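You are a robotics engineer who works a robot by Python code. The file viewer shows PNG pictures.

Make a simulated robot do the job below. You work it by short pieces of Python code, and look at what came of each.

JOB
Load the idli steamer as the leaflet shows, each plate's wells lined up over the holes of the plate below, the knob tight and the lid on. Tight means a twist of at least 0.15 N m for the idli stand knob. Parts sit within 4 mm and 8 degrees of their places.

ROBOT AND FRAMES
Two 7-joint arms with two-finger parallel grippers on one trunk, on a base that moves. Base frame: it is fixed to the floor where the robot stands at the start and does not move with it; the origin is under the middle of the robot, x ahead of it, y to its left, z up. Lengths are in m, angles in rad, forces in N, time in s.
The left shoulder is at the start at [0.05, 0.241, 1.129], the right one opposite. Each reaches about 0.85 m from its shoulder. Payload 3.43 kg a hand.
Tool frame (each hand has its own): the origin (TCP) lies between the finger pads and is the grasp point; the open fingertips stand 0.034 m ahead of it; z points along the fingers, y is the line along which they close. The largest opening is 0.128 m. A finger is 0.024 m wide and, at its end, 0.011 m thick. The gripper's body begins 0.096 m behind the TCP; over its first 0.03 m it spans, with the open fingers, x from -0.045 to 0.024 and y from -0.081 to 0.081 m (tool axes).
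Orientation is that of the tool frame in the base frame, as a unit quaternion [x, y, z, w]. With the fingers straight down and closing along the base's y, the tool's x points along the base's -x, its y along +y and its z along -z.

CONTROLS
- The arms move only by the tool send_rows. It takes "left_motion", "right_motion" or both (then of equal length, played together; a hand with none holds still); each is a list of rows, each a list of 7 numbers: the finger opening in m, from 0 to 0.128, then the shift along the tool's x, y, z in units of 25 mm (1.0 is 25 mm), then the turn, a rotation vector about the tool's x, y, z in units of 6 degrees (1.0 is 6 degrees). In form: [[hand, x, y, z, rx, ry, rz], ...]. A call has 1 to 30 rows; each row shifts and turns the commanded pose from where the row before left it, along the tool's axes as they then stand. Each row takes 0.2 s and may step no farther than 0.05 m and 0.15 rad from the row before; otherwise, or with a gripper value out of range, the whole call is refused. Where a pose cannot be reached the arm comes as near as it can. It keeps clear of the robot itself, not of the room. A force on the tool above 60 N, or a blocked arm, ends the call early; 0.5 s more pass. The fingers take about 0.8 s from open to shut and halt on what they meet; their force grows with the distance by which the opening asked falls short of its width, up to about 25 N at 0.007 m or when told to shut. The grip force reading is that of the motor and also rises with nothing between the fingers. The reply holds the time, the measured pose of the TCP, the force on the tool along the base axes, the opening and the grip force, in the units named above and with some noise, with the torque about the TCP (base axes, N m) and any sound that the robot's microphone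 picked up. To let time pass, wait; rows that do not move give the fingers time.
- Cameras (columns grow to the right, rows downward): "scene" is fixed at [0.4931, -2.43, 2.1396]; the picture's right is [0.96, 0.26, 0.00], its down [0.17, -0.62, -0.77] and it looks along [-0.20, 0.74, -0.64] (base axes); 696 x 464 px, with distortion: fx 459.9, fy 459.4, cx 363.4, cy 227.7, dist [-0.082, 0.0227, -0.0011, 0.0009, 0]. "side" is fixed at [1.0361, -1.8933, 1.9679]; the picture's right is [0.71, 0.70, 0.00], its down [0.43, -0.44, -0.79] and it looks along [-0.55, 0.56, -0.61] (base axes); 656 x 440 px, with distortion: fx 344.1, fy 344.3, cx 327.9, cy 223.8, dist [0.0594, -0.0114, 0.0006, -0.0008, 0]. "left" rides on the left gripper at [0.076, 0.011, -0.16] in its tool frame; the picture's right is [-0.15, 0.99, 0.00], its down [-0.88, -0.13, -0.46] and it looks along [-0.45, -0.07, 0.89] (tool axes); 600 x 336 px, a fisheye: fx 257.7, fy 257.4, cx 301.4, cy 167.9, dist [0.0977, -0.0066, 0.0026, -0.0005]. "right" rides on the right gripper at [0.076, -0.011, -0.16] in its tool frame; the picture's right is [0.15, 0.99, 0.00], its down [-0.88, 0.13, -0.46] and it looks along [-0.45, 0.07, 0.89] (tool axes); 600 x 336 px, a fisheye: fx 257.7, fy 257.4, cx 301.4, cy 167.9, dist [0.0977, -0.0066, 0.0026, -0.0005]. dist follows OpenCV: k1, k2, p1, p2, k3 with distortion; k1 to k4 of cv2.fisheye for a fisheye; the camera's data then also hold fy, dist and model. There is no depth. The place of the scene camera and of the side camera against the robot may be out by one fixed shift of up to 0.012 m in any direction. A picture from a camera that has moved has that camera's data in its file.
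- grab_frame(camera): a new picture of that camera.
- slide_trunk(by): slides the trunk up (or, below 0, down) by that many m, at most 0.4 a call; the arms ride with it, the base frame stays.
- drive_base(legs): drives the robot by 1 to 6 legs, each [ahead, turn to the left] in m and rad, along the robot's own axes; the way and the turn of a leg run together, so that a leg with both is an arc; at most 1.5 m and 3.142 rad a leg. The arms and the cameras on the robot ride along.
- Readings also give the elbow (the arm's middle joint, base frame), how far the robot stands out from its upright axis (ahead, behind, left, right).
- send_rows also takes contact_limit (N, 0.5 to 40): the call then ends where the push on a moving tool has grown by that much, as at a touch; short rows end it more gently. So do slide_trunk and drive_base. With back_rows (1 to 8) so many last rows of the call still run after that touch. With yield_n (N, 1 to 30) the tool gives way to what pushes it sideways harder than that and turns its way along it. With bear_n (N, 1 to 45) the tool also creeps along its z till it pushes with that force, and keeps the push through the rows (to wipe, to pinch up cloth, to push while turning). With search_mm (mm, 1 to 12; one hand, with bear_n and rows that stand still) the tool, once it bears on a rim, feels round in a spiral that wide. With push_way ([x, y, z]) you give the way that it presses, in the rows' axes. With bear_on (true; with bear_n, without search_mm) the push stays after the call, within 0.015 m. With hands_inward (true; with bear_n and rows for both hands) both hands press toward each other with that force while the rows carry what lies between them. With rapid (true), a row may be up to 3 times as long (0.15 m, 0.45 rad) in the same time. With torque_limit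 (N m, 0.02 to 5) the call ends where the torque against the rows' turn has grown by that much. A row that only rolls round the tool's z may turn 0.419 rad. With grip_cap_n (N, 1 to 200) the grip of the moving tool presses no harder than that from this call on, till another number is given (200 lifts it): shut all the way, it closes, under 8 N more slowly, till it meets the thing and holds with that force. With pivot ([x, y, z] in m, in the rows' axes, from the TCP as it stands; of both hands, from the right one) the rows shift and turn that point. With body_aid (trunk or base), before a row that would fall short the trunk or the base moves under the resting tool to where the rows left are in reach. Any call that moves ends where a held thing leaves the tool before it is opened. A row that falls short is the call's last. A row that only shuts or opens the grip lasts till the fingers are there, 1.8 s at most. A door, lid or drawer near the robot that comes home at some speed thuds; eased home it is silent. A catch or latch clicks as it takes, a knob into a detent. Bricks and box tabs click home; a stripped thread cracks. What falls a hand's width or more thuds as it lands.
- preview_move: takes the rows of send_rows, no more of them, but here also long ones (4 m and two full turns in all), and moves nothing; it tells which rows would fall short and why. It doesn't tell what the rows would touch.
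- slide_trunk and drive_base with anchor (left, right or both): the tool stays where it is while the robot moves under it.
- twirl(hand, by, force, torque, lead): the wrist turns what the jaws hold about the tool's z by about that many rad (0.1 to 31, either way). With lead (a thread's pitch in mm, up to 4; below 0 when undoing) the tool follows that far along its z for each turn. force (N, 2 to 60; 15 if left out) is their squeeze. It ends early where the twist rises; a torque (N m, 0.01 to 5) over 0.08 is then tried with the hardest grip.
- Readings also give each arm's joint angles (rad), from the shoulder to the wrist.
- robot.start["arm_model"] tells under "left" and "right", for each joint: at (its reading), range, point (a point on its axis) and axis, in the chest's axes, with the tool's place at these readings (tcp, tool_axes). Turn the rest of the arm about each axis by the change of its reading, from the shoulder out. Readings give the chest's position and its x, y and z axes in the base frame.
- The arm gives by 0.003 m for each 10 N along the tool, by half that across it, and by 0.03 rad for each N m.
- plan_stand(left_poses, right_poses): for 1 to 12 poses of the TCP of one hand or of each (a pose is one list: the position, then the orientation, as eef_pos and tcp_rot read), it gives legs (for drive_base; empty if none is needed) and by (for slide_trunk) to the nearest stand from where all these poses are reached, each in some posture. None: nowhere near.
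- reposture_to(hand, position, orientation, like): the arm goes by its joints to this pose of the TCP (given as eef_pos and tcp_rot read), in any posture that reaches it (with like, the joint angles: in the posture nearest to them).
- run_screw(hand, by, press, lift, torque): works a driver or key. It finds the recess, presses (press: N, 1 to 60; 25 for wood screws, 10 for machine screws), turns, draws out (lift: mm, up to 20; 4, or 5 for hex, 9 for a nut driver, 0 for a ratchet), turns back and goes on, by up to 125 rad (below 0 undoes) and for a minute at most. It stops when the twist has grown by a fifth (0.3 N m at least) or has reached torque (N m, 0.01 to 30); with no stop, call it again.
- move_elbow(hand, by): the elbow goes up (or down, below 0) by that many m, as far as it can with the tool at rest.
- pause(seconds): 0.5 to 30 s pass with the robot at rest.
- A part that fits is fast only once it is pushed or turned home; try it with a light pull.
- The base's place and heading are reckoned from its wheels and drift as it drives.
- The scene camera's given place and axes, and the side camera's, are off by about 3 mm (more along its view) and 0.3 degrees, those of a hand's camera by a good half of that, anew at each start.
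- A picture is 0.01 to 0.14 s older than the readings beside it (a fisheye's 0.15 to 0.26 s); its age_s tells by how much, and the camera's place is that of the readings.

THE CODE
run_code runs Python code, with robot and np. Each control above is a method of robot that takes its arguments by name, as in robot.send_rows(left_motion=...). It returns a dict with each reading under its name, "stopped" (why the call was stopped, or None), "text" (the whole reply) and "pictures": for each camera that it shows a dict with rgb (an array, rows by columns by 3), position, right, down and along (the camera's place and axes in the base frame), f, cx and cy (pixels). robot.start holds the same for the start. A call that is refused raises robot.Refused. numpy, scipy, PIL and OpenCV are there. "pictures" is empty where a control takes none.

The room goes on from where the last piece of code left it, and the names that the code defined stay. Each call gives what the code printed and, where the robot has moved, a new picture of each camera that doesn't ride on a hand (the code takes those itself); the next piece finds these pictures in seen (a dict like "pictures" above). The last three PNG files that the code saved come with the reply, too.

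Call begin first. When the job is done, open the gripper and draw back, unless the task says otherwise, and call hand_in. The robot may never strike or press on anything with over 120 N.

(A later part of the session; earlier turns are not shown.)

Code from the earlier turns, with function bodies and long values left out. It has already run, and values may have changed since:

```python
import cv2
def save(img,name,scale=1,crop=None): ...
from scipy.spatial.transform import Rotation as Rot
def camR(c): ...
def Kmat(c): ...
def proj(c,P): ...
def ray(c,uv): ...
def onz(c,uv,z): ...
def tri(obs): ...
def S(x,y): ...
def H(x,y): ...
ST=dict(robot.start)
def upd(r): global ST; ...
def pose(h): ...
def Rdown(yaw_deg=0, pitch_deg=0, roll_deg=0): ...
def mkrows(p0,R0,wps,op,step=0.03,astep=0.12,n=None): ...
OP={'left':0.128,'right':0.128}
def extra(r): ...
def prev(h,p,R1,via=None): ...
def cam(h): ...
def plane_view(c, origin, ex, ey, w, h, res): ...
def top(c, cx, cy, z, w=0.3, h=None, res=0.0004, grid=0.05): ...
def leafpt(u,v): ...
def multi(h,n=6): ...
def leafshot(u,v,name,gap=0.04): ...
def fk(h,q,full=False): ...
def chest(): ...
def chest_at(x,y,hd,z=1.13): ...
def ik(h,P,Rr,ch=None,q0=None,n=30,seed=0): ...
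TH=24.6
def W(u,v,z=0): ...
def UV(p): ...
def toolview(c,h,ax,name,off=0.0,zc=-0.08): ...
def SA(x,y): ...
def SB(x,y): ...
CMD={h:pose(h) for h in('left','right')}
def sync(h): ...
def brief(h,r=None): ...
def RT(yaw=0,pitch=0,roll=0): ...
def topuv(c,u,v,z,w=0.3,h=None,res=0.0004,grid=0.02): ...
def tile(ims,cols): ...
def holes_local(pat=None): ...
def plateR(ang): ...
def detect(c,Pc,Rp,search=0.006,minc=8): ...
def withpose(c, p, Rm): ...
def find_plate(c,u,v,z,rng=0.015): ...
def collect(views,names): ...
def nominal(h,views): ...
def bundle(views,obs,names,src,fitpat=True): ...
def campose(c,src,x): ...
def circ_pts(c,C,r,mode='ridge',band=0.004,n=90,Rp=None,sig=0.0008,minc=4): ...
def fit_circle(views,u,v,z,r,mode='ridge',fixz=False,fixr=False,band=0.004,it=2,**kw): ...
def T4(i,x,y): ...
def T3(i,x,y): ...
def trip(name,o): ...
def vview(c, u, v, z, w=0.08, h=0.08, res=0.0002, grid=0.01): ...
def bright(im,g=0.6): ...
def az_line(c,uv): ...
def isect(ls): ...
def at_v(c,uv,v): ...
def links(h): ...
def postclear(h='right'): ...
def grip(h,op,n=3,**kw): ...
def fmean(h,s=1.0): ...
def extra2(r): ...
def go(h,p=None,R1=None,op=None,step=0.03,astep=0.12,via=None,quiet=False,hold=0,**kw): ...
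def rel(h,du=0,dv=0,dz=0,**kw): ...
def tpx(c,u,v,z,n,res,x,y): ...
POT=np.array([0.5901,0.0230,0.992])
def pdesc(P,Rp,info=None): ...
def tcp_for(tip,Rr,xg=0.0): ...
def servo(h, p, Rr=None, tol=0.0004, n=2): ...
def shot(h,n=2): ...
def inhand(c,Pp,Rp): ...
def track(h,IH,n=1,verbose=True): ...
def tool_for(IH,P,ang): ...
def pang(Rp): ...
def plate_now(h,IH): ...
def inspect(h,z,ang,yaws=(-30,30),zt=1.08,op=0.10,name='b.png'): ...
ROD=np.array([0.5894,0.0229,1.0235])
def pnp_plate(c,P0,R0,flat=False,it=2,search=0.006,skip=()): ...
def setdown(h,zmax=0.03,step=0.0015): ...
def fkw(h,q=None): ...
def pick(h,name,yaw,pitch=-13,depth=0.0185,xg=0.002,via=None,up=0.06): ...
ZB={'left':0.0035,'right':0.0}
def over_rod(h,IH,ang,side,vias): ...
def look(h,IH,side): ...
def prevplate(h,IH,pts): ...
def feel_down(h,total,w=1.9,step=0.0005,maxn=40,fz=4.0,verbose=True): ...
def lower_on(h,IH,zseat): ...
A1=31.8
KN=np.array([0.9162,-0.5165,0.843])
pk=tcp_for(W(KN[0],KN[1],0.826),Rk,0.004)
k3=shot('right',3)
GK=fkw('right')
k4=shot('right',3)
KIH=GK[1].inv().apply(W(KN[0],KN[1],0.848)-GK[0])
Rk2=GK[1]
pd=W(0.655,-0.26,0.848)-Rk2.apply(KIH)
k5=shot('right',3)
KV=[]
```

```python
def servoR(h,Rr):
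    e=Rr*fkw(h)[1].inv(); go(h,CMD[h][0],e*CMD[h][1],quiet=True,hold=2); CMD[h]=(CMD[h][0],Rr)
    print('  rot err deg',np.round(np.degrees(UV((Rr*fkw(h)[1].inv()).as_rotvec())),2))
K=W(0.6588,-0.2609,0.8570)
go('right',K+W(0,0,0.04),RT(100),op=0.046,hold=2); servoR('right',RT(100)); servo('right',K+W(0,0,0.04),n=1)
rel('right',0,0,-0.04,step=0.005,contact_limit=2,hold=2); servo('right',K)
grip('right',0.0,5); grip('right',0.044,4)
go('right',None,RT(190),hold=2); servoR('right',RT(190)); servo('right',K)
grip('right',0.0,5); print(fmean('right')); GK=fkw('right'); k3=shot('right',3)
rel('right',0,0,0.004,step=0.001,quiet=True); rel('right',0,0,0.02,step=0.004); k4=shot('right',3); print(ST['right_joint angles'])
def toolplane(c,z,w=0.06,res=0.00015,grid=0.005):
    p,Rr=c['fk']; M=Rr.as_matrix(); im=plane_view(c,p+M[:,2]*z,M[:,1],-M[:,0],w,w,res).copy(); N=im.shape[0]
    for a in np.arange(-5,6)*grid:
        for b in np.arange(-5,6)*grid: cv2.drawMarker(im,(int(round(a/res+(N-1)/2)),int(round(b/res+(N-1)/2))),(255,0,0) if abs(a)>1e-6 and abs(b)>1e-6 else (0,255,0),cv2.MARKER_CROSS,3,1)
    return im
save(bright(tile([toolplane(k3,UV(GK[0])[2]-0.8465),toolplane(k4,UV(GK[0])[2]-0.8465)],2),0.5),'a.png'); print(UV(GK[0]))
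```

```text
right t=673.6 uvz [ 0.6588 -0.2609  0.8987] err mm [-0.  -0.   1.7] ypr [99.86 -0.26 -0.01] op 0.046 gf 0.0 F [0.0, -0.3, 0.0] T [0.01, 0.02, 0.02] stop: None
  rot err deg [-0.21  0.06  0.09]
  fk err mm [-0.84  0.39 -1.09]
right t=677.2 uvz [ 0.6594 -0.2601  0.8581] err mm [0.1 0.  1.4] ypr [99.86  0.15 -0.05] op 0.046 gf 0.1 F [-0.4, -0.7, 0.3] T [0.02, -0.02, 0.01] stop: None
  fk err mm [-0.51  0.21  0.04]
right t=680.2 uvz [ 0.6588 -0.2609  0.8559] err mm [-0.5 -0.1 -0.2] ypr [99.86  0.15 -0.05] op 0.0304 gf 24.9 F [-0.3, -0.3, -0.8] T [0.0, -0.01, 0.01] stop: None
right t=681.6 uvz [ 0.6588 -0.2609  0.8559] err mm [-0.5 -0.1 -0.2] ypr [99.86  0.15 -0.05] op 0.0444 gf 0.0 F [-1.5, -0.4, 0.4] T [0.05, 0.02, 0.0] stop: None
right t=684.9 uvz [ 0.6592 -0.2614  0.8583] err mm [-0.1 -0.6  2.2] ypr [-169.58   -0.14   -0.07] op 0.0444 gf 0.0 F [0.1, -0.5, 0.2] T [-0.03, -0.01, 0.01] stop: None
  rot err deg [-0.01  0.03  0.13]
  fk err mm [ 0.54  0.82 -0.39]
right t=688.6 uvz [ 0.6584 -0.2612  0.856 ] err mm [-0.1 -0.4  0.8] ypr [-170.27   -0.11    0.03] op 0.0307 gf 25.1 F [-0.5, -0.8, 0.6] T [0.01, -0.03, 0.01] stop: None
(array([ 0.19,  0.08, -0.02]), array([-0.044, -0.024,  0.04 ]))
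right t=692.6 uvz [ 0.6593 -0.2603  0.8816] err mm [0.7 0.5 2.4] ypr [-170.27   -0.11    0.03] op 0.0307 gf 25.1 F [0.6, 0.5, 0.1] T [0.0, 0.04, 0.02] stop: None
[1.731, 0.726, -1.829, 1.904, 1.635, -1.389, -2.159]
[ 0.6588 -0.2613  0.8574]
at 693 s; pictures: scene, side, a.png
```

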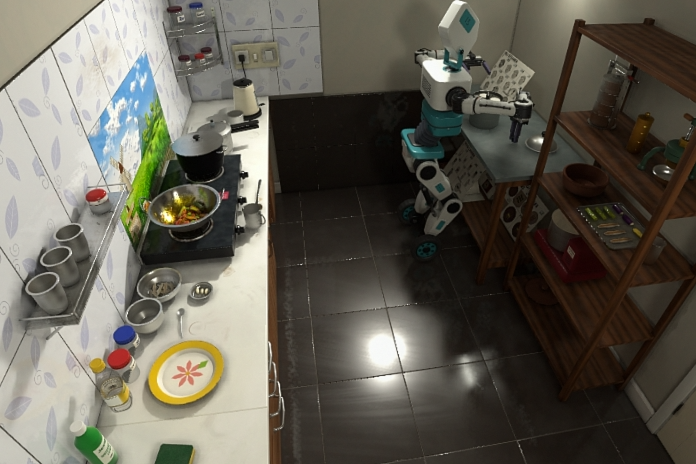

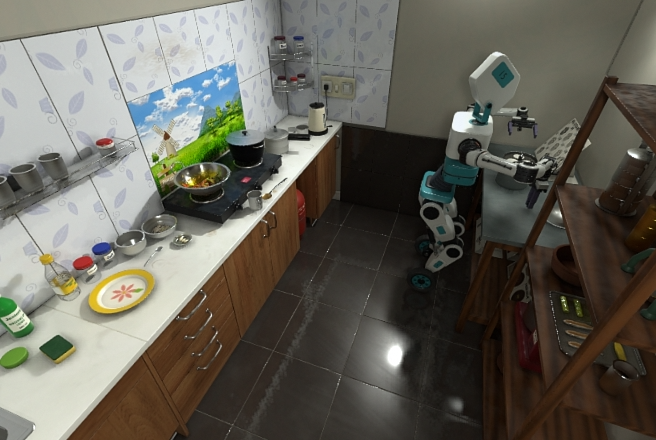

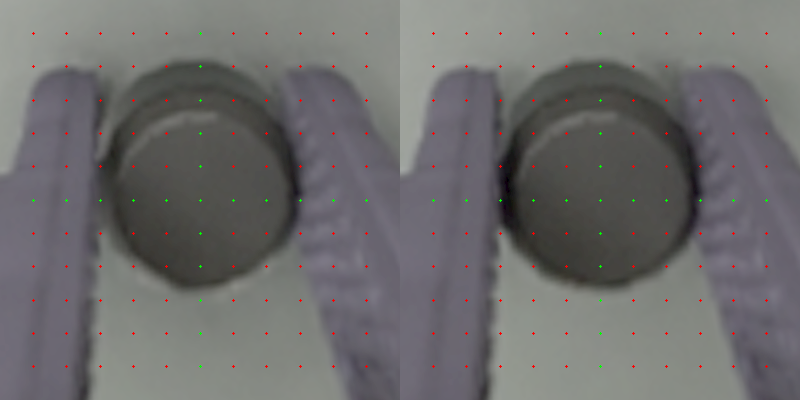

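```python
ROD[:2]=[0.5887,0.0208]
prev('right',W(ROD[0],ROD[1],1.09),RT(190),via=[(W(0.64,-0.22,1.09),None)])
go('right',W(ROD[0],ROD[1],1.09),RT(190),via=[(W(0.64,-0.22,1.09),None)],step=0.02,hold=2); servoR('right',RT(190)); servo('right',W(ROD[0],ROD[1],1.09),n=1)
rel('right',0,0,-0.02,step=0.004,contact_limit=2,hold=2); servo('right',W(ROD[0],ROD[1],1.07))
c=shot('right',3); pdesc(*pnp_plate(c,W(0.5887,0.0204,0.9815),plateR(A1))); print('   pot',fit_circle([c],*POT,0.0903,fixr=True)); print(ST['right_joint angles'],UV(c['fk'][0]))
def side(name='b.png',z=1.025): save(bright(vview(shot('left',3),ROD[0],ROD[1],z,0.09,0.09,0.00012,0.005)),name)
side(); save(c,'a.png',2)
```

```text
every row is in reach
right t=698.5 uvz [0.5898 0.0202 1.0944] err mm [ 1.1 -0.6  4.4] ypr [-170.16   -0.21   -0.29] op 0.0307 gf 24.8 F [-0.9, -0.1, 0.5] T [0.01, -0.01, 0.0] stop: None
  rot err deg [0.06 0.1  0.26]
  fk err mm [0.05 1.07 0.23]
right t=701.5 uvz [0.5895 0.0197 1.0678] err mm [ 1.7 -2.   2. ] ypr [-170.16    0.03    0.11] op 0.0307 gf 25.1 F [-0.4, -0.1, -0.8] T [0.03, 0.02, 0.02] stop: None
  fk err mm [-0.64 -0.34  0.02]
  plate uvz [0.5885 0.0214 0.9795] holes at 32.0 tilt deg [-0.8   0.94] ([0, 1, 2, 3, 9, 11], 0.12)
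   pot (array([0.5898, 0.0234, 0.9931, 0.0903]), 0.17, [74])
[2.086, -0.119, -1.564, 1.351, 2.08, -1.628, -1.833] [0.5888 0.021  1.0697]
at 704 s; pictures: scene, side, b.png, a.png
```

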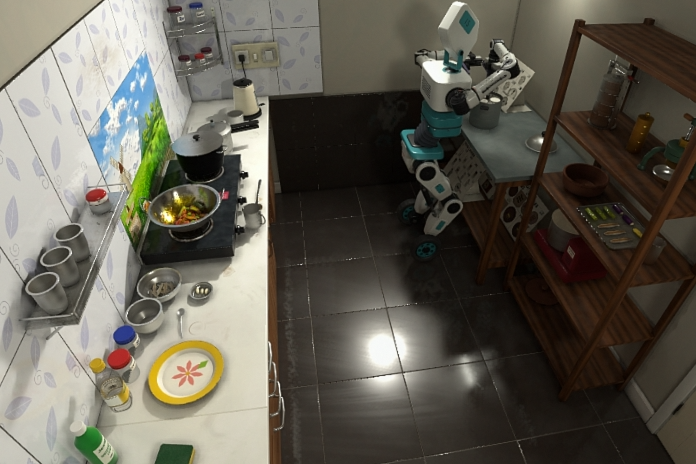

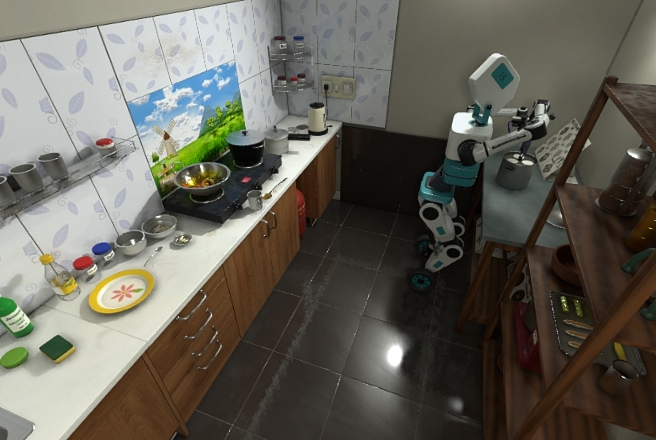

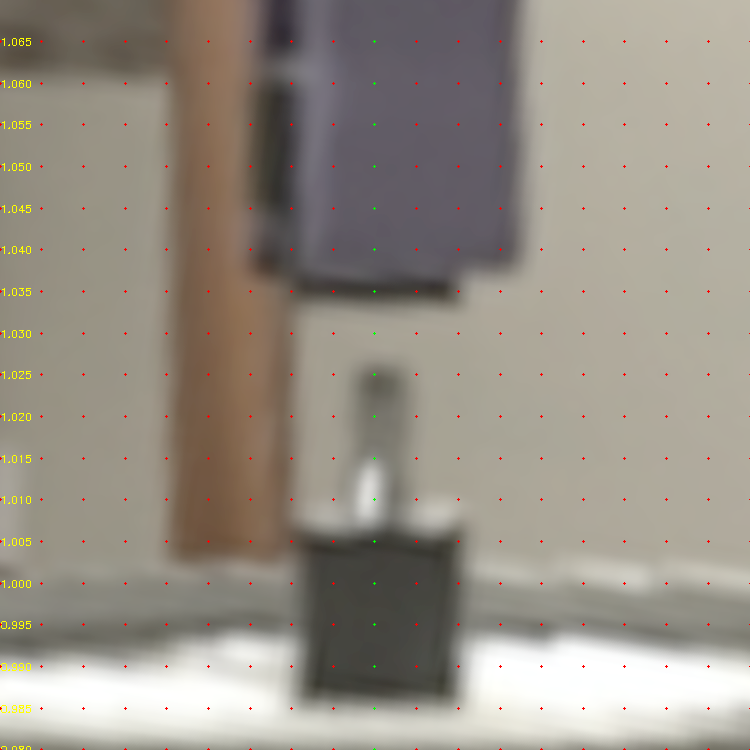

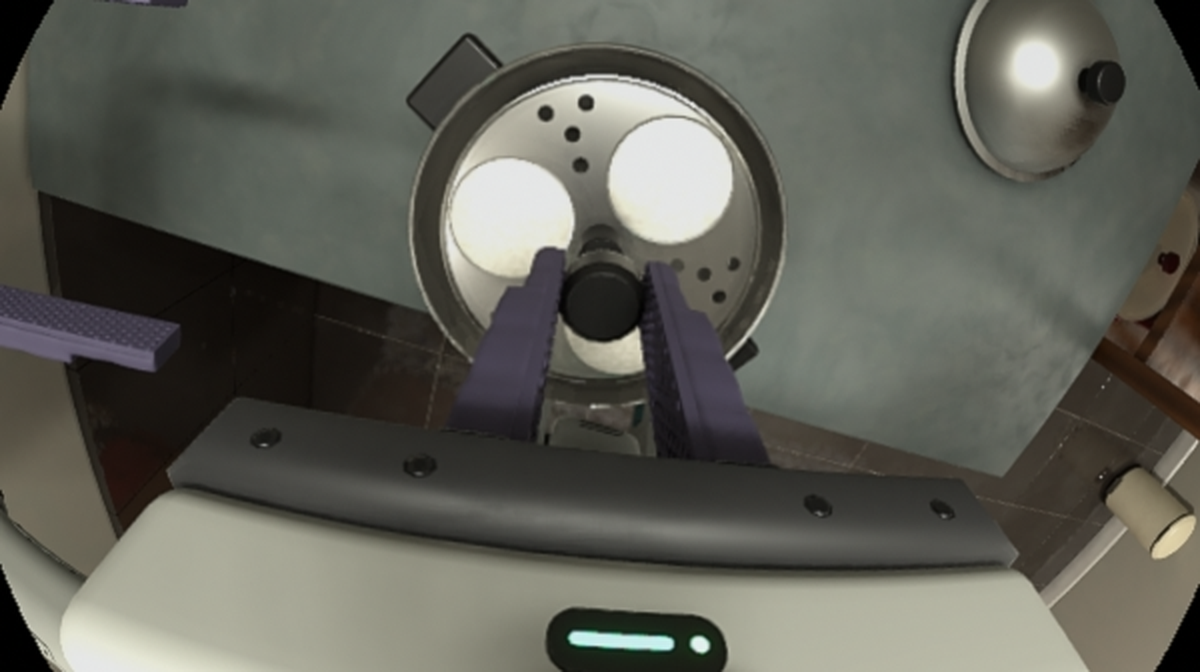

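```python
rel('right',-0.0003,0.0007,0,quiet=True)
r=rel('right',0,0,-0.028,step=0.001,contact_limit=2); print(fmean('right'),UV(fkw('right')[0]))
print(feel_down('right',0.02,w=0.2,maxn=14,fz=2.5)); side()
```

```text
> stopped in row 22 (right hand): the force on the tool changed by as much as was asked; the commanded pose now lies on the row's line, as far along as the tool got
right t=709.3 uvz [0.5872 0.0223 1.0508] err mm [-0.5 -1.1  0.3] ypr [-170.16    0.03    0.11] op 0.0307 gf 24.8 F [-1.5, -1.7, 0.5] T [0.02, 0.05, -0.01] stop: stopped in row 22 (right hand): the force on the tool changed by as much as was asked; the commanded pose now lies on the row's line, as far along as the tool got
(array([-1.65, -1.07,  0.01]), array([0.022, 0.001, 0.02 ])) [0.588  0.0211 1.0501]
   F [-1.76 -1.08 -0.42] fk [0.588  0.0211 1.0501]
   F [-0.33 -0.31 -0.16] fk [0.5886 0.0208 1.0503]
   F [-0.32 -0.53 -0.09] fk [0.5886 0.0208 1.0503]
   F [ 0.28 -0.51  2.68] fk [0.5886 0.0208 1.0503]
False
at 715 s; pictures: scene, side, b.png
```

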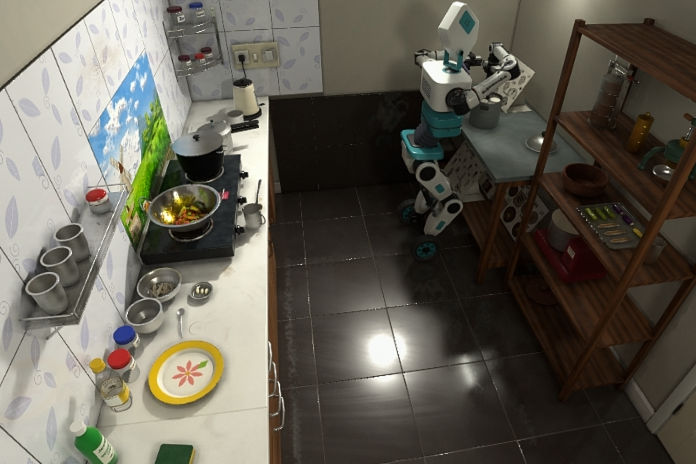

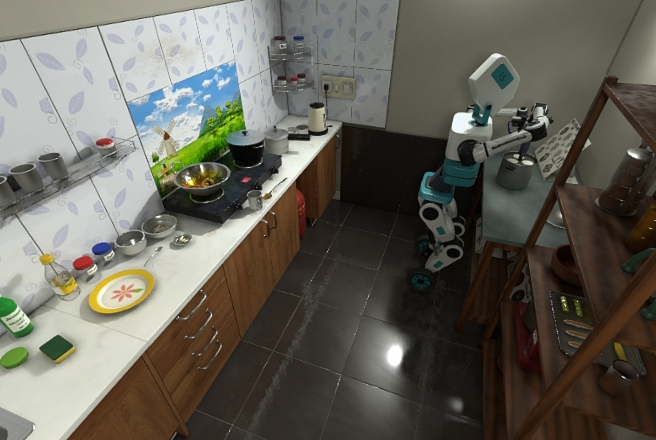

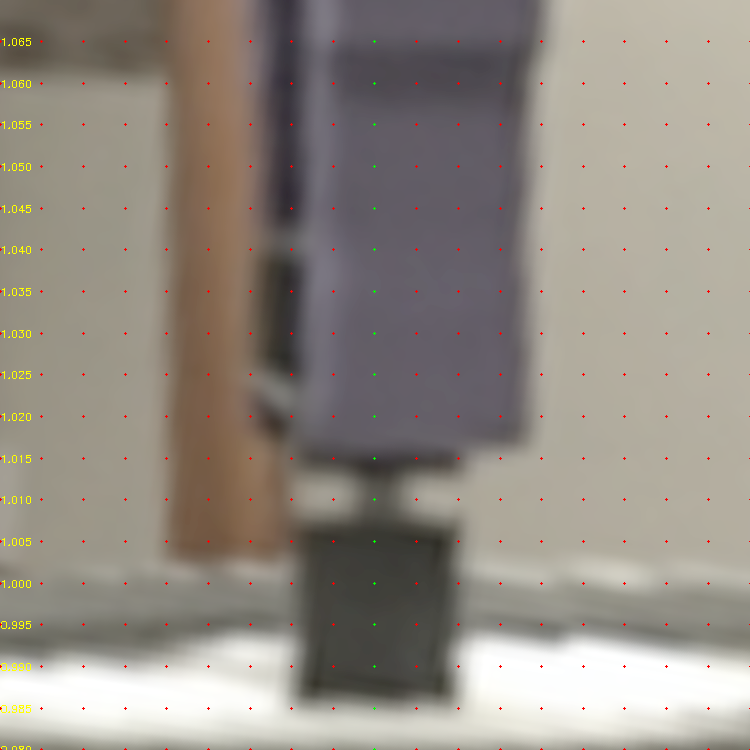

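```python
def yaw_now(h): return (pose(h)[1]*Rot.from_quat([0,1,0,0]).inv()).as_euler('ZYX',degrees=True)[0]-TH
def turn(h,deg,per=9,**kw):
    n=int(np.ceil(abs(deg)/per)); r=upd(robot.send_rows(**{h+'_motion':[[OP[h],0,0,0,0,0,deg/n/6]]*n},**kw)); extra2(r)
    CMD[h]=fkw(h); brief(h); print('   fk',UV(fkw(h)[0]),'j7',ST[h+'_joint angles'][6]); return r
def topcheck(h='right'):
    c=shot(h,2); r=pnp_plate(c,W(ROD[0],ROD[1],0.9815+ZB[h]),plateR(TOPA[0]),flat=True); pdesc(*r); print('   pot',fit_circle([c],*POT,0.0903,fixr=True)); return c
TOPA=[A1]
for i in range(3):
    r=turn('right',80,bear_n=4,torque_limit=0.1); print(fmean('right',0.6))
    if r['stopped']: break
c=topcheck(); save(c,'a.png',2); side()
```

```text
right t=716.9 uvz [0.5873 0.0227 1.0505] err mm [-0.8  1.3  0.6] ypr [109.86  -0.09   0.21] op 0.0307 gf 24.3 F [1.7, 2.5, 2.1] T [-0.04, 0.0, 0.06] stop: None
   fk [0.588  0.0214 1.0499] j7 -0.478
(array([3.13, 1.49, 2.3 ]), array([0.003, 0.031, 0.   ]))
right t=719.7 uvz [0.5888 0.0219 1.0496] err mm [0.4 0.8 0.1] ypr [29.91  0.05 -0.15] op 0.0304 gf 24.5 F [1.8, 2.0, 5.7] T [0.04, 0.07, 0.03] stop: None
   fk [0.5885 0.0211 1.0495] j7 0.833
(array([2.48, 1.45, 4.99]), array([0.107, 0.017, 0.04 ]))
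right t=722.7 uvz [0.5886 0.0214 1.0493] err mm [0.9 0.3 0.1] ypr [-50.14   0.14  -0.09] op 0.0304 gf 24.7 F [2.5, 1.4, 2.7] T [-0.04, 0.01, 0.02] stop: None
   fk [0.5878 0.0211 1.0492] j7 2.1
(array([ 2.63, -0.27,  3.44]), array([-0.022, -0.001,  0.   ]))
  plate uvz [0.5877 0.0211 0.9818] holes at 31.8 tilt deg [-0. -0.] ([1, 3, 4, 5, 6, 7], 0.09)
   pot (array([0.589 , 0.0232, 0.994 , 0.0903]), 0.06, [76])
at 724 s; pictures: scene, side, a.png, b.png
```

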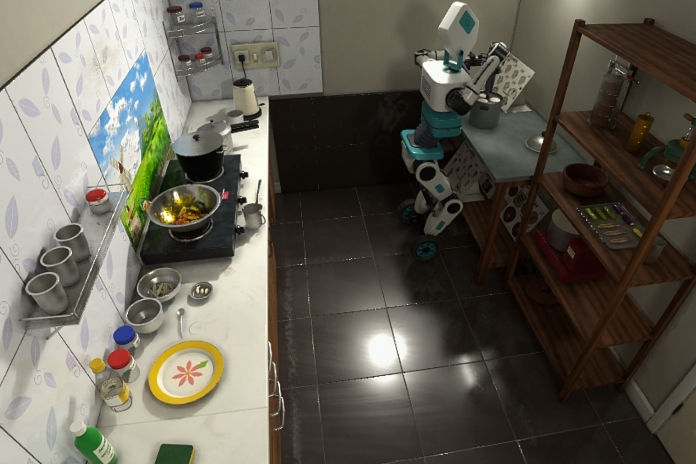

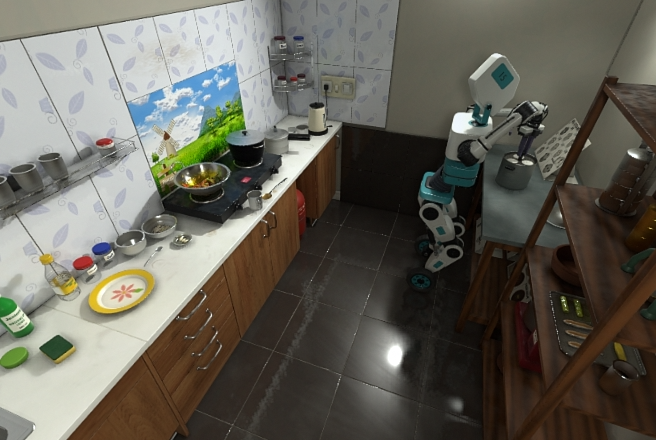

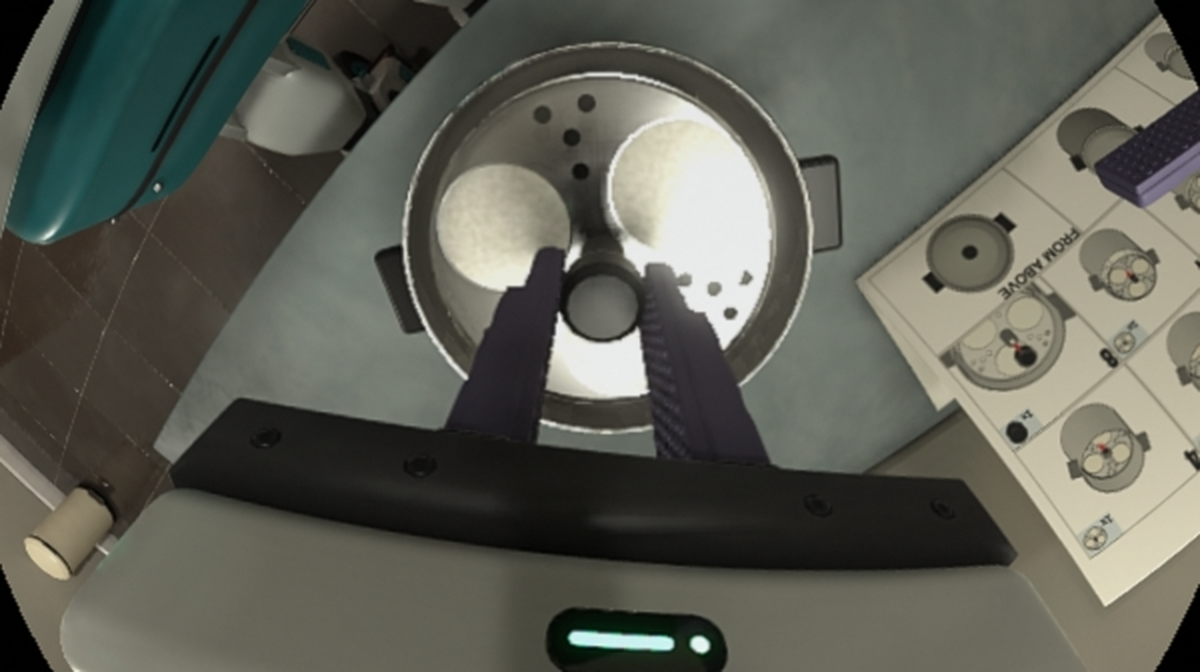

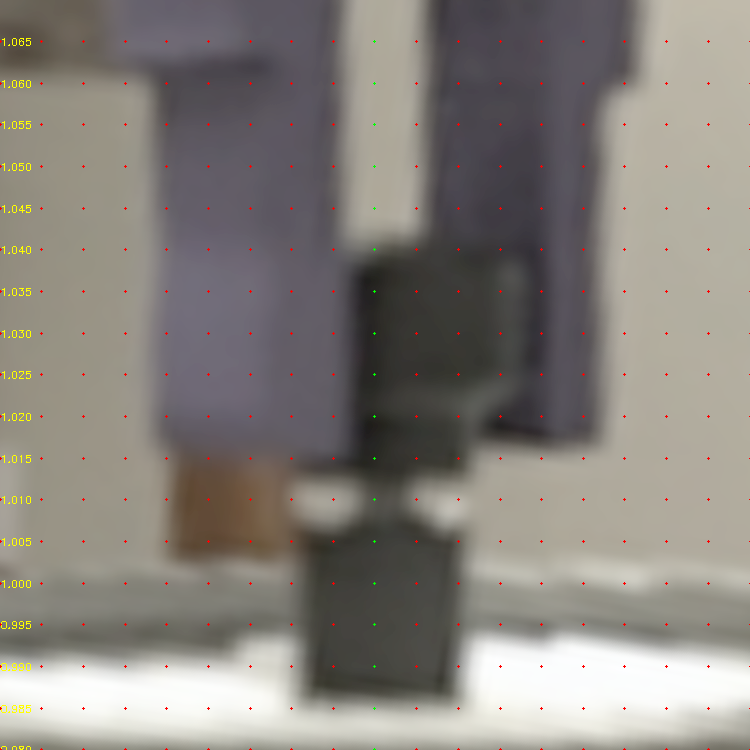

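```python
def relax(h,n=6,zt=0.5):
    for i in range(n):
        F,T=fmean(h,0.6); print('   ',F,T,UV(fkw(h)[0]))
        d=np.clip(np.r_[F[:2]*0.00015,(F[2]-zt)*0.0002],-0.0005,0.0005)
        if np.linalg.norm(F[:2])<0.6 and abs(F[2]-zt)<1.2: break
        rel(h,*d,quiet=True,hold=1)
relax('right')
grip('right',0.040,4); turn('right',-130,per=15)
r=upd(robot.twirl(hand='right',by=12.5,force=15,lead=1.25)); extra2(r); CMD['right']=fkw('right'); OP['right']=ST['right_opening']; brief('right'); print(UV(fkw('right')[0]),ST['right_joint angles'])
c=topcheck(); save(c,'a.png',2); side()
```

```text
[ 2.48 -0.1   3.11] [-0.05   0.034  0.   ] [0.5878 0.0213 1.0492]
    [2.07 0.08 2.76] [ 0.004  0.009 -0.09 ] [0.5881 0.021  1.0497]
    [ 0.62 -0.09  0.03] [-0.013 -0.005  0.01 ] [0.588  0.0209 1.0487]
    [ 0.5  -0.03  0.13] [-0.03  -0.041 -0.02 ] [0.588  0.0213 1.0489]
right t=729.6 uvz [0.5879 0.0204 1.0474] err mm [-0.7 -0.6 -2.6] ypr [-49.89   0.16  -0.2 ] op 0.0405 gf 0.1 F [0.1, -1.1, -0.4] T [-0.01, 0.0, -0.01] stop: None
right t=731.8 uvz [0.5882 0.0216 1.0479] err mm [-0.1  0.7 -0.5] ypr [80.1  -0.02 -0.16] op 0.0405 gf 0.0 F [-0.5, 0.0, 0.4] T [-0.01, 0.02, 0.0] stop: None
   fk [0.5882 0.0209 1.0484] j7 0.11
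   > fingers rolled: 12.497
   > strokes: 6
right t=782.2 uvz [0.5878 0.0212 1.0476] err mm [0.1 0.7 0.9] ypr [83.47 -0.73  0.03] op 0.048 gf 0.1 F [-0.5, 0.5, -0.4] T [-0.03, 0.01, 0.01] stop: None
[0.5877 0.0205 1.0467] [1.658, -0.199, -1.154, 1.388, 1.587, -1.991, 0.148]
  plate uvz [0.5883 0.0207 0.9808] holes at 31.6 tilt deg [-0.  0.] ([8, 9, 10, 11], 0.08)
   pot (array([0.5895, 0.0227, 0.994 , 0.0903]), 0.19, [76])
at 783 s; pictures: scene, side, a.png, b.png
```

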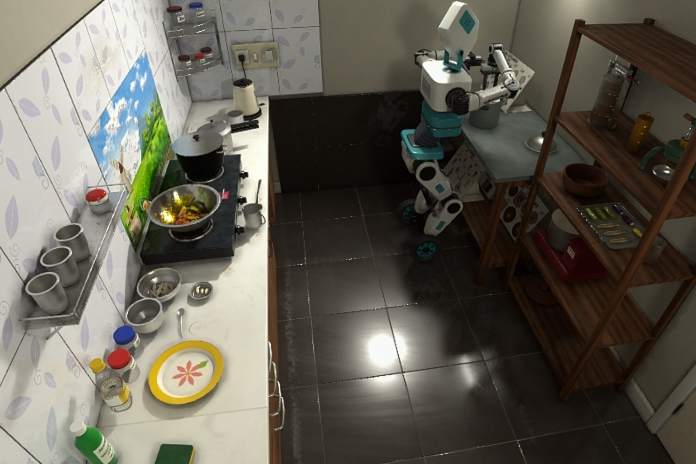

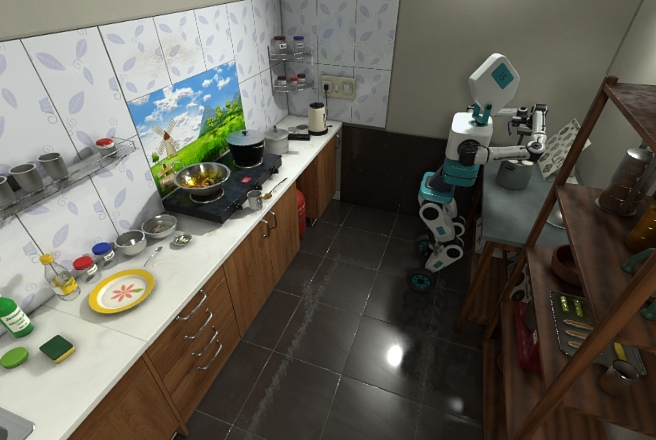

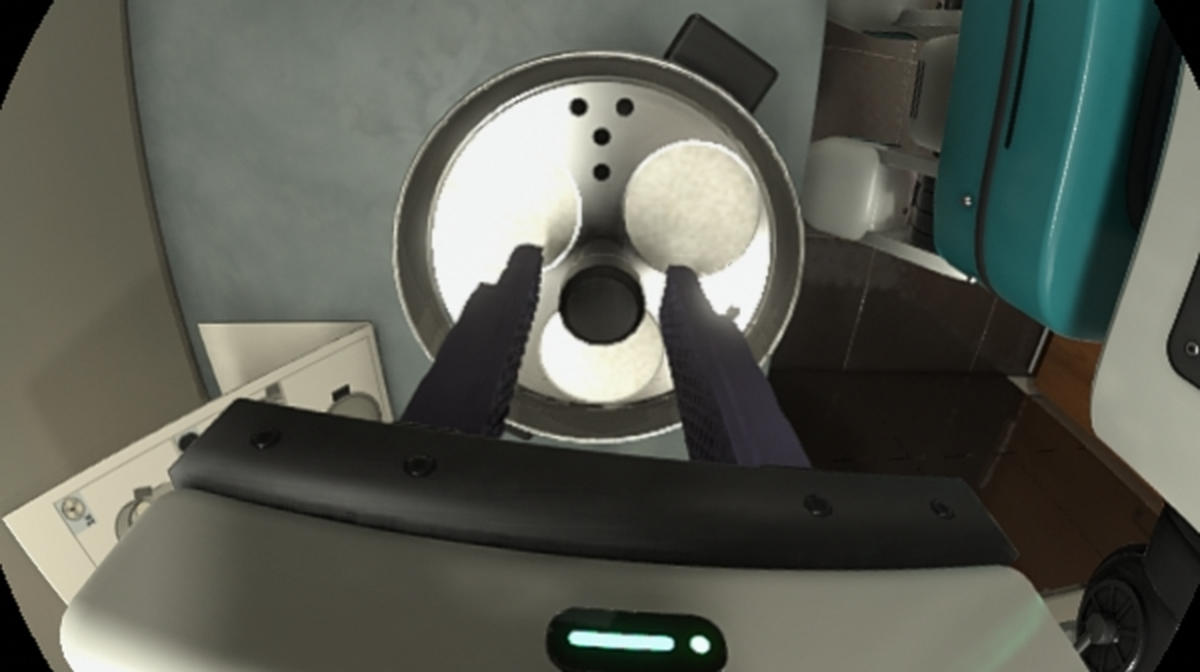

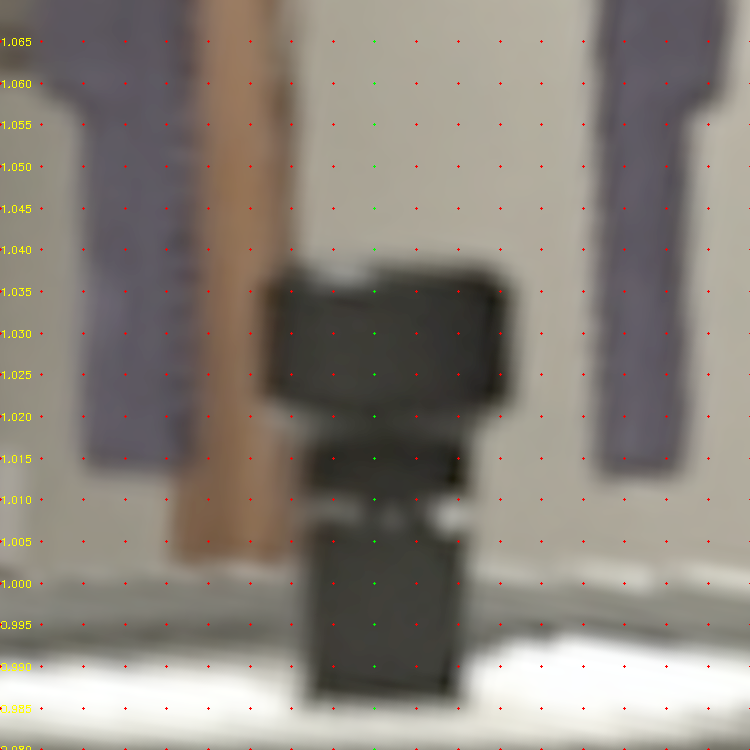

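```python
r=upd(robot.move_elbow(hand='right',by=0.09)); extra2(r); print(ST['right_joint angles'],UV(ST['right_elbow']))
CMD['right']=fkw('right'); KP=np.array([0.5882,0.0209,1.0465])
def regrip(yaw=185):
    go('right',None,None,op=0.042,quiet=True,hold=3)
    y0=yaw_now('right'); y0=(y0+110)%360-110
    via=[(CMD['right'][0],RT(y)) for y in np.linspace(y0,yaw,4)[1:-1]]
    go('right',CMD['right'][0],RT(yaw),via=via,astep=0.14,quiet=True,hold=2); servoR('right',RT(yaw)); servo('right',W(*KP))
    grip('right',0.0,5); relax('right',4)
def stroke(tl=0.08,n=3,deg=85):
    for i in range(n):
        r=turn('right',deg,bear_n=3,torque_limit=tl); print(fmean('right',0.6))
        if r['stopped']: return True
    return False
regrip(); hit=stroke(); c=topcheck(); side(); print(hit,ST['right_joint angles'])
```

```text
[1.97, -0.122, -1.506, 1.389, 1.96, -1.665, 0.082] [ 0.5614 -0.2735  1.251 ]
  rot err deg [0.09 0.05 0.06]
  fk err mm [-0.02  0.15  0.21]
right t=793.0 uvz [0.5892 0.0216 1.0457] err mm [ 0.9  1.  -0.3] ypr [-174.94   -0.      0.  ] op 0.0292 gf 25.0 F [-1.0, 1.0, 0.3] T [-0.04, 0.0, 0.02] stop: None
    [ 0.1   1.26 -0.28] [-0.009  0.004  0.01 ] [0.5885 0.0208 1.0464]
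    [0.17 1.19 0.  ] [-0.002  0.045  0.05 ] [0.5885 0.0208 1.0464]
    [-0.01  0.7   0.43] [-0.045 -0.002  0.   ] [0.5885 0.0208 1.0464]
    [0.1  0.79 0.07] [-0.032  0.026  0.03 ] [0.5885 0.0208 1.0464]
right t=799.8 uvz [0.5892 0.0215 1.0455] err mm [0.8 0.4 0.6] ypr [99.86 -0.05  0.1 ] op 0.0291 gf 25.1 F [-1.1, -2.5, 3.8] T [-0.04, 0.02, 0.07] stop: None
   fk [0.5884 0.0211 1.0449] j7 -0.188
(array([-2.11, -1.73,  3.47]), array([-0.018,  0.008, -0.01 ]))
right t=802.8 uvz [0.5883 0.0216 1.0447] err mm [ 0.2  0.5 -0.4] ypr [15.02 -0.04 -0.11] op 0.0291 gf 24.9 F [-2.1, -0.4, 3.2] T [-0.02, 0.0, 0.01] stop: None
   fk [0.5881 0.021  1.0451] j7 1.269
(array([-2.18,  0.14,  2.93]), array([-0.014,  0.017,  0.03 ]))
right t=805.9 uvz [0.5886 0.022  1.0444] err mm [-0.7  0.6 -0.7] ypr [-70.4   -0.11  -0.04] op 0.0291 gf 24.8 F [-1.6, -1.5, 3.2] T [-0.04, -0.05, 0.04] stop: None
   fk [0.5892 0.0214 1.0451] j7 2.707
(array([-2.68,  0.53,  3.27]), array([-0.022, -0.023,  0.02 ]))
  plate uvz [0.589  0.0213 0.9828] holes at 31.5 tilt deg [-0. -0.] ([1, 3, 4, 5, 6, 7, 8], 0.12)
   pot (array([0.5902, 0.0232, 0.9936, 0.0903]), 0.18, [77])
False [2.096, -0.113, -1.646, 1.398, 2.11, -1.534, 2.707]
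at 807 s; pictures: scene, side, b.png
```

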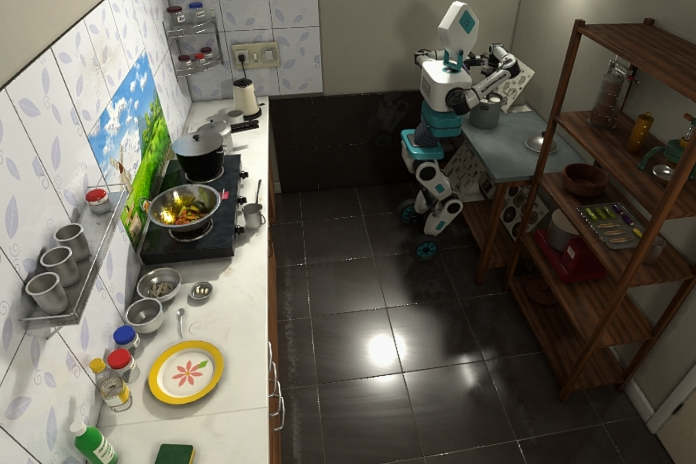

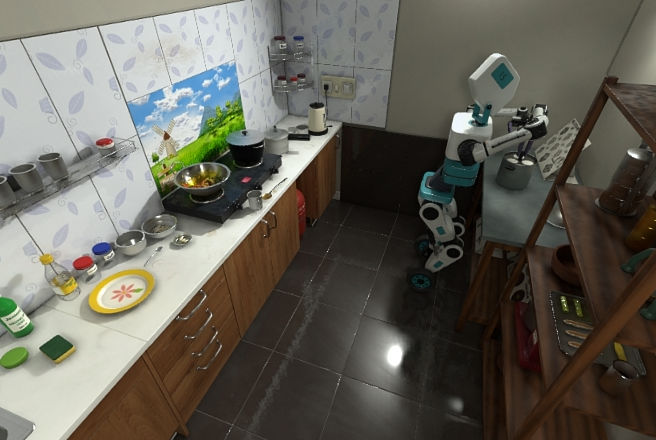

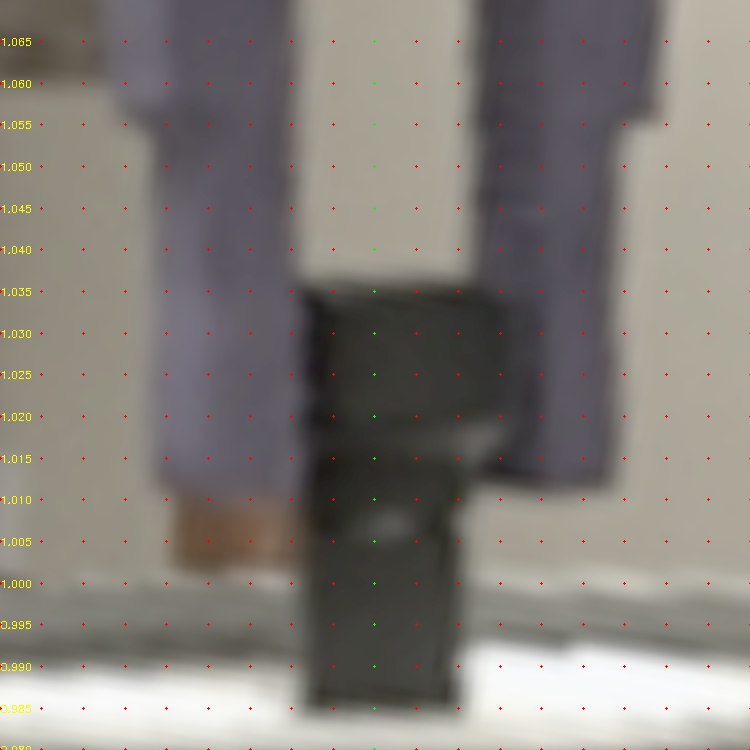

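```python
def stroke(tl=0.08,n=3,deg=85,per=6):
    for i in range(n):
        r=turn('right',deg,per=per,bear_n=4,torque_limit=tl); print(fmean('right',0.6))
        if r['stopped']: return True
    return False
KP=np.array([0.5882,0.0212,1.0450])
regrip(); hit=stroke(); c=topcheck(); print(hit,ST['right_joint angles'])
if not hit:
    KP[2]=1.0440; regrip(); hit=stroke(); c=topcheck(); print(hit,ST['right_joint angles'])
side()
```

```text
rot err deg [ 0.2  -0.3   0.27]
  fk err mm [ 0.54 -0.05 -0.37]
right t=819.8 uvz [0.5885 0.0215 1.0459] err mm [ 0.2 -0.3 -0.5] ypr [-175.28    0.17    0.19] op 0.0309 gf 24.7 F [-0.5, 0.2, 0.2] T [-0.04, -0.02, 0.01] stop: None
    [ 0.21  0.   -0.32] [-0.031 -0.019 -0.01 ] [0.5884 0.0214 1.0456]
right t=823.9 uvz [0.5879 0.0225 1.0448] err mm [-0.6  0.3 -0.4] ypr [99.86 -0.11  0.2 ] op 0.0309 gf 25.2 F [0.7, 0.4, 3.2] T [-0.02, 0.0, 0.04] stop: None
   fk [0.5885 0.0222 1.0452] j7 -0.185
(array([ 0.38, -0.11,  2.97]), array([-0.05 ,  0.012,  0.03 ]))
right t=827.9 uvz [0.5883 0.0222 1.0445] err mm [ 0.   0.3 -1.2] ypr [14.77 -0.    0.  ] op 0.0309 gf 25.2 F [2.2, 0.5, 4.5] T [-0.06, 0.02, -0.02] stop: None
   fk [0.5883 0.0219 1.0457] j7 1.271
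(array([ 2.27, -0.05,  3.57]), array([-0.032,  0.026,  0.05 ]))
   > stopped in row 10 (right hand): the torque grew by the amount asked; the commanded pose is now the measured one
right t=831.6 uvz [0.5881 0.0219 1.0444] err mm [-0.6  0.7 -0.7] ypr [-37.81  -0.01   0.11] op 0.0309 gf 24.8 F [0.6, -0.1, 1.0] T [0.04, -0.02, -0.12] stop: stopped in row 10 (right hand): the torque grew by the amount asked; the commanded pose is now the measured one
   fk [0.5887 0.0212 1.0451] j7 2.162
(array([0.41, 0.29, 0.38]), array([ 0.009, -0.004, -0.09 ]))
  plate uvz [0.5879 0.0219 0.9826] holes at 31.5 tilt deg [0. 0.] ([2, 4, 5, 6, 7, 11], 0.12)
   pot (array([0.5892, 0.0235, 0.995 , 0.0903]), 0.06, [74])
True [2.054, -0.113, -1.595, 1.398, 2.056, -1.576, 2.159]
at 833 s; pictures: scene, side, b.png
```

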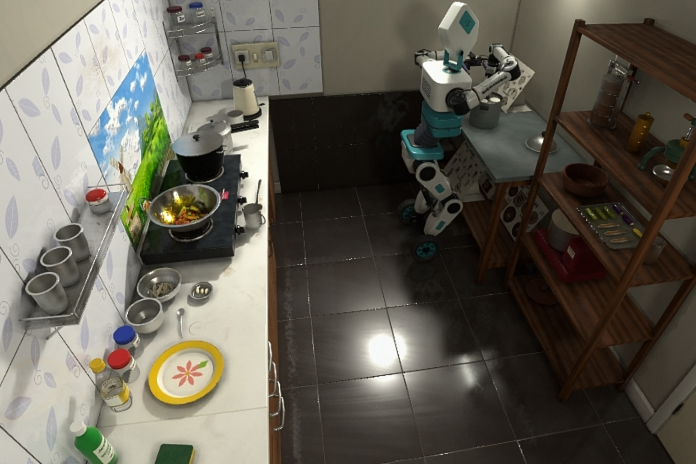

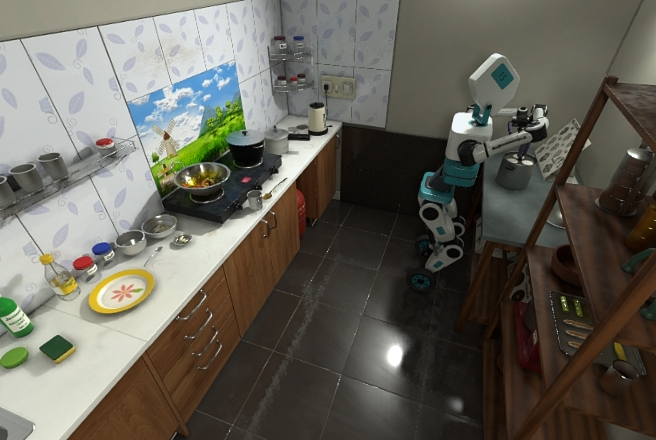

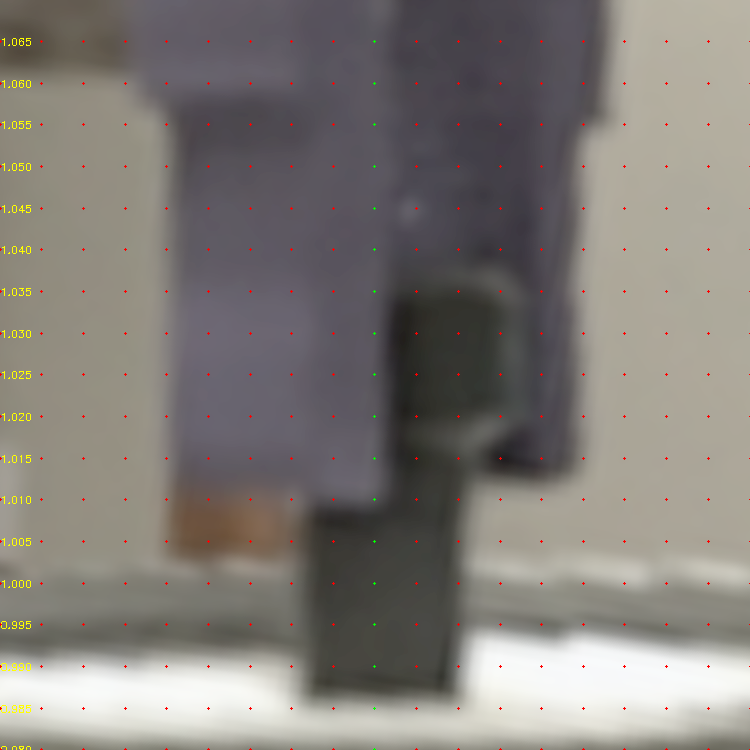

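```python
def tz(h='right',n=6):
    T=[];F=[]
    for i in range(n):
        r=upd(robot.pause(seconds=0.5)); T.append(r[h+'_ft_torque']); F.append(r[h+'_mean force'])
    return np.round(UV(np.mean(T,0)),3),np.round(UV(np.mean(F,0)),2)
def topang(h='right'):
    c=shot(h,1); P_,R_,info=pnp_plate(c,W(ROD[0],ROD[1],0.9815+ZB[h]),plateR(TOPA[0]),flat=True); TOPA[0]=pang(R_); return np.round(UV(P_),4),round(TOPA[0],2)
print(tz(),topang())
r=upd(robot.send_rows(right_motion=[[0,0,0,0,0,0,0]]*6,bear_n=8)); extra2(r); print(tz(n=3))
for i in range(12):
    r=upd(robot.send_rows(right_motion=[[0,0,0,0,0,0,1/6]]+[[0,0,0,0,0,0,0]]*2)); extra2(r)
    T,F=tz(n=4); print(i,'yaw %.1f'%yaw_now('right'),'j7',ST['right_joint angles'][6],T,F,topang())
    if T[2]>0.24 or TOPA[0]<29.5: break
CMD['right']=fkw('right')
```

```text
(array([ 0.   ,  0.013, -0.028]), array([ 0.25,  0.08, -0.06])) (array([0.5879, 0.0219, 0.9825]), np.float64(31.45))
(array([-0.059,  0.056, -0.003]), array([ 0.48, -0.2 ,  6.41]))
0 yaw -38.5 j7 2.176 [-0.05   0.053  0.055] [ 0.41 -0.24  6.32] (array([0.5882, 0.0214, 0.982 ]), np.float64(31.24))
1 yaw -39.5 j7 2.192 [-0.056  0.028  0.028] [ 0.33 -0.33  6.22] (array([0.5881, 0.0215, 0.9815]), np.float64(31.12))
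2 yaw -40.7 j7 2.21 [-0.06   0.055  0.025] [ 0.58 -0.29  6.22] (array([0.5881, 0.0217, 0.9822]), np.float64(30.86))
3 yaw -41.5 j7 2.225 [-0.077  0.03   0.032] [ 0.35 -0.22  6.32] (array([0.5885, 0.0221, 0.9828]), np.float64(30.8))
4 yaw -42.7 j7 2.244 [-0.05   0.034  0.045] [ 0.33 -0.39  6.48] (array([0.5884, 0.0216, 0.9824]), np.float64(30.65))
5 yaw -43.6 j7 2.262 [-0.09   0.044  0.05 ] [ 0.34 -0.6   6.32] (array([0.5881, 0.0216, 0.9819]), np.float64(30.29))
6 yaw -44.6 j7 2.278 [-0.069  0.048  0.042] [ 0.59 -0.69  6.22] (array([0.5888, 0.0217, 0.9823]), np.float64(30.27))
7 yaw -45.6 j7 2.292 [-0.094  0.054  0.055] [-1.38 -0.63  8.1 ] (array([0.5885, 0.0216, 0.9822]), np.float64(30.11))
8 yaw -46.5 j7 2.307 [-0.096  0.03   0.042] [-1.52 -0.72  6.26] (array([0.5884, 0.0223, 0.9824]), np.float64(30.04))
9 yaw -47.7 j7 2.327 [-0.058  0.029  0.06 ] [-1.67 -0.95  6.29] (array([0.5884, 0.0219, 0.9827]), np.float64(29.71))
10 yaw -48.5 j7 2.342 [-0.077  0.041  0.048] [ 0.01 -0.91  6.15] (array([0.5884, 0.0219, 0.9824]), np.float64(29.62))
11 yaw -49.4 j7 2.36 [-0.079  0.074  0.062] [-0.05 -0.72  6.24] (array([0.5879, 0.0217, 0.9817]), np.float64(29.26))
at 878 s; pictures: scene, side
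```

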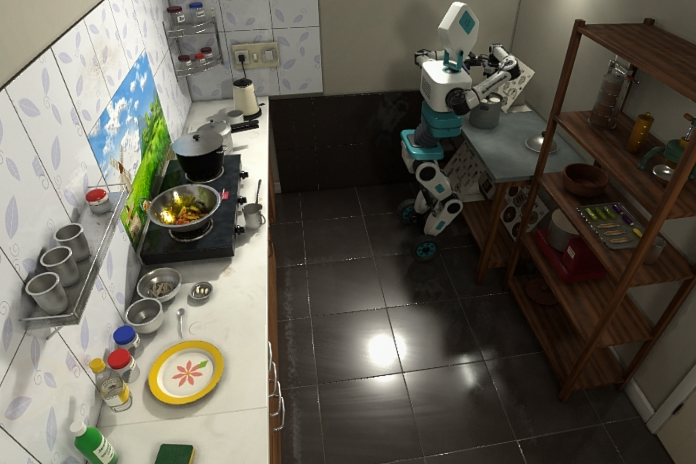

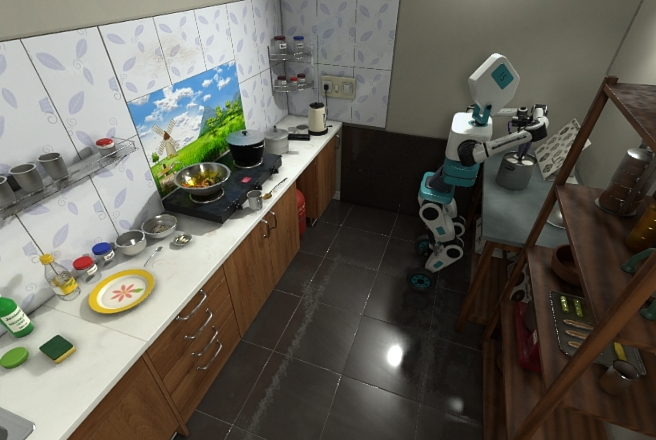

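```python
go('left',W(0.59,0.27,1.13),RT(-90,45))
go('left',W(0.579,0.25,1.11),RT(-90,-2))
go('left',W(0.579,0.20,1.11),step=0.015,contact_limit=3)
def gapview(name='a.png'):
    c=shot('left',4)
    save(bright(tile([topuv(c,0.589,0.075,0.955,0.09,0.12,0.0002,0.01),topuv(c,0.589,0.021,0.985,0.2,0.24,0.0004,0.02)],2),0.5),name); return c
c=gapview(); pdesc(*pnp_plate(c,W(ROD[0],ROD[1],0.985),plateR(TOPA[0]),flat=True)); print(detect(c,W(0.589,0.021,0.955),plateR(90))); save(c,'b.png',2)
```

```text
left t=879.9 uvz [0.5895 0.2707 1.1303] err mm [-0.5  0.7  0.3] ypr [-89.75  44.83   0.18] op 0.1279 gf 0.0 F [0.7, -0.2, -0.3] T [0.04, -0.01, -0.02] stop: None
left t=881.8 uvz [0.5784 0.2507 1.1093] err mm [-0.6  0.7 -0.7] ypr [-89.44  -2.22   0.08] op 0.1279 gf 0.1 F [0.0, -0.5, 0.4] T [-0.03, -0.03, -0.01] stop: None
left t=884.1 uvz [0.5783 0.2002 1.1106] err mm [-0.7  0.2  0.6] ypr [-89.59  -2.13   0.14] op 0.1279 gf 0.1 F [0.7, 0.5, 0.1] T [0.01, 0.03, 0.04] stop: None
  plate uvz [0.5876 0.022  0.9861] holes at 29.0 tilt deg [ 0. -0.] ([1, 2, 3, 5, 6, 7], 0.1)
{}
at 885 s; pictures: scene, side, a.png, b.png
```

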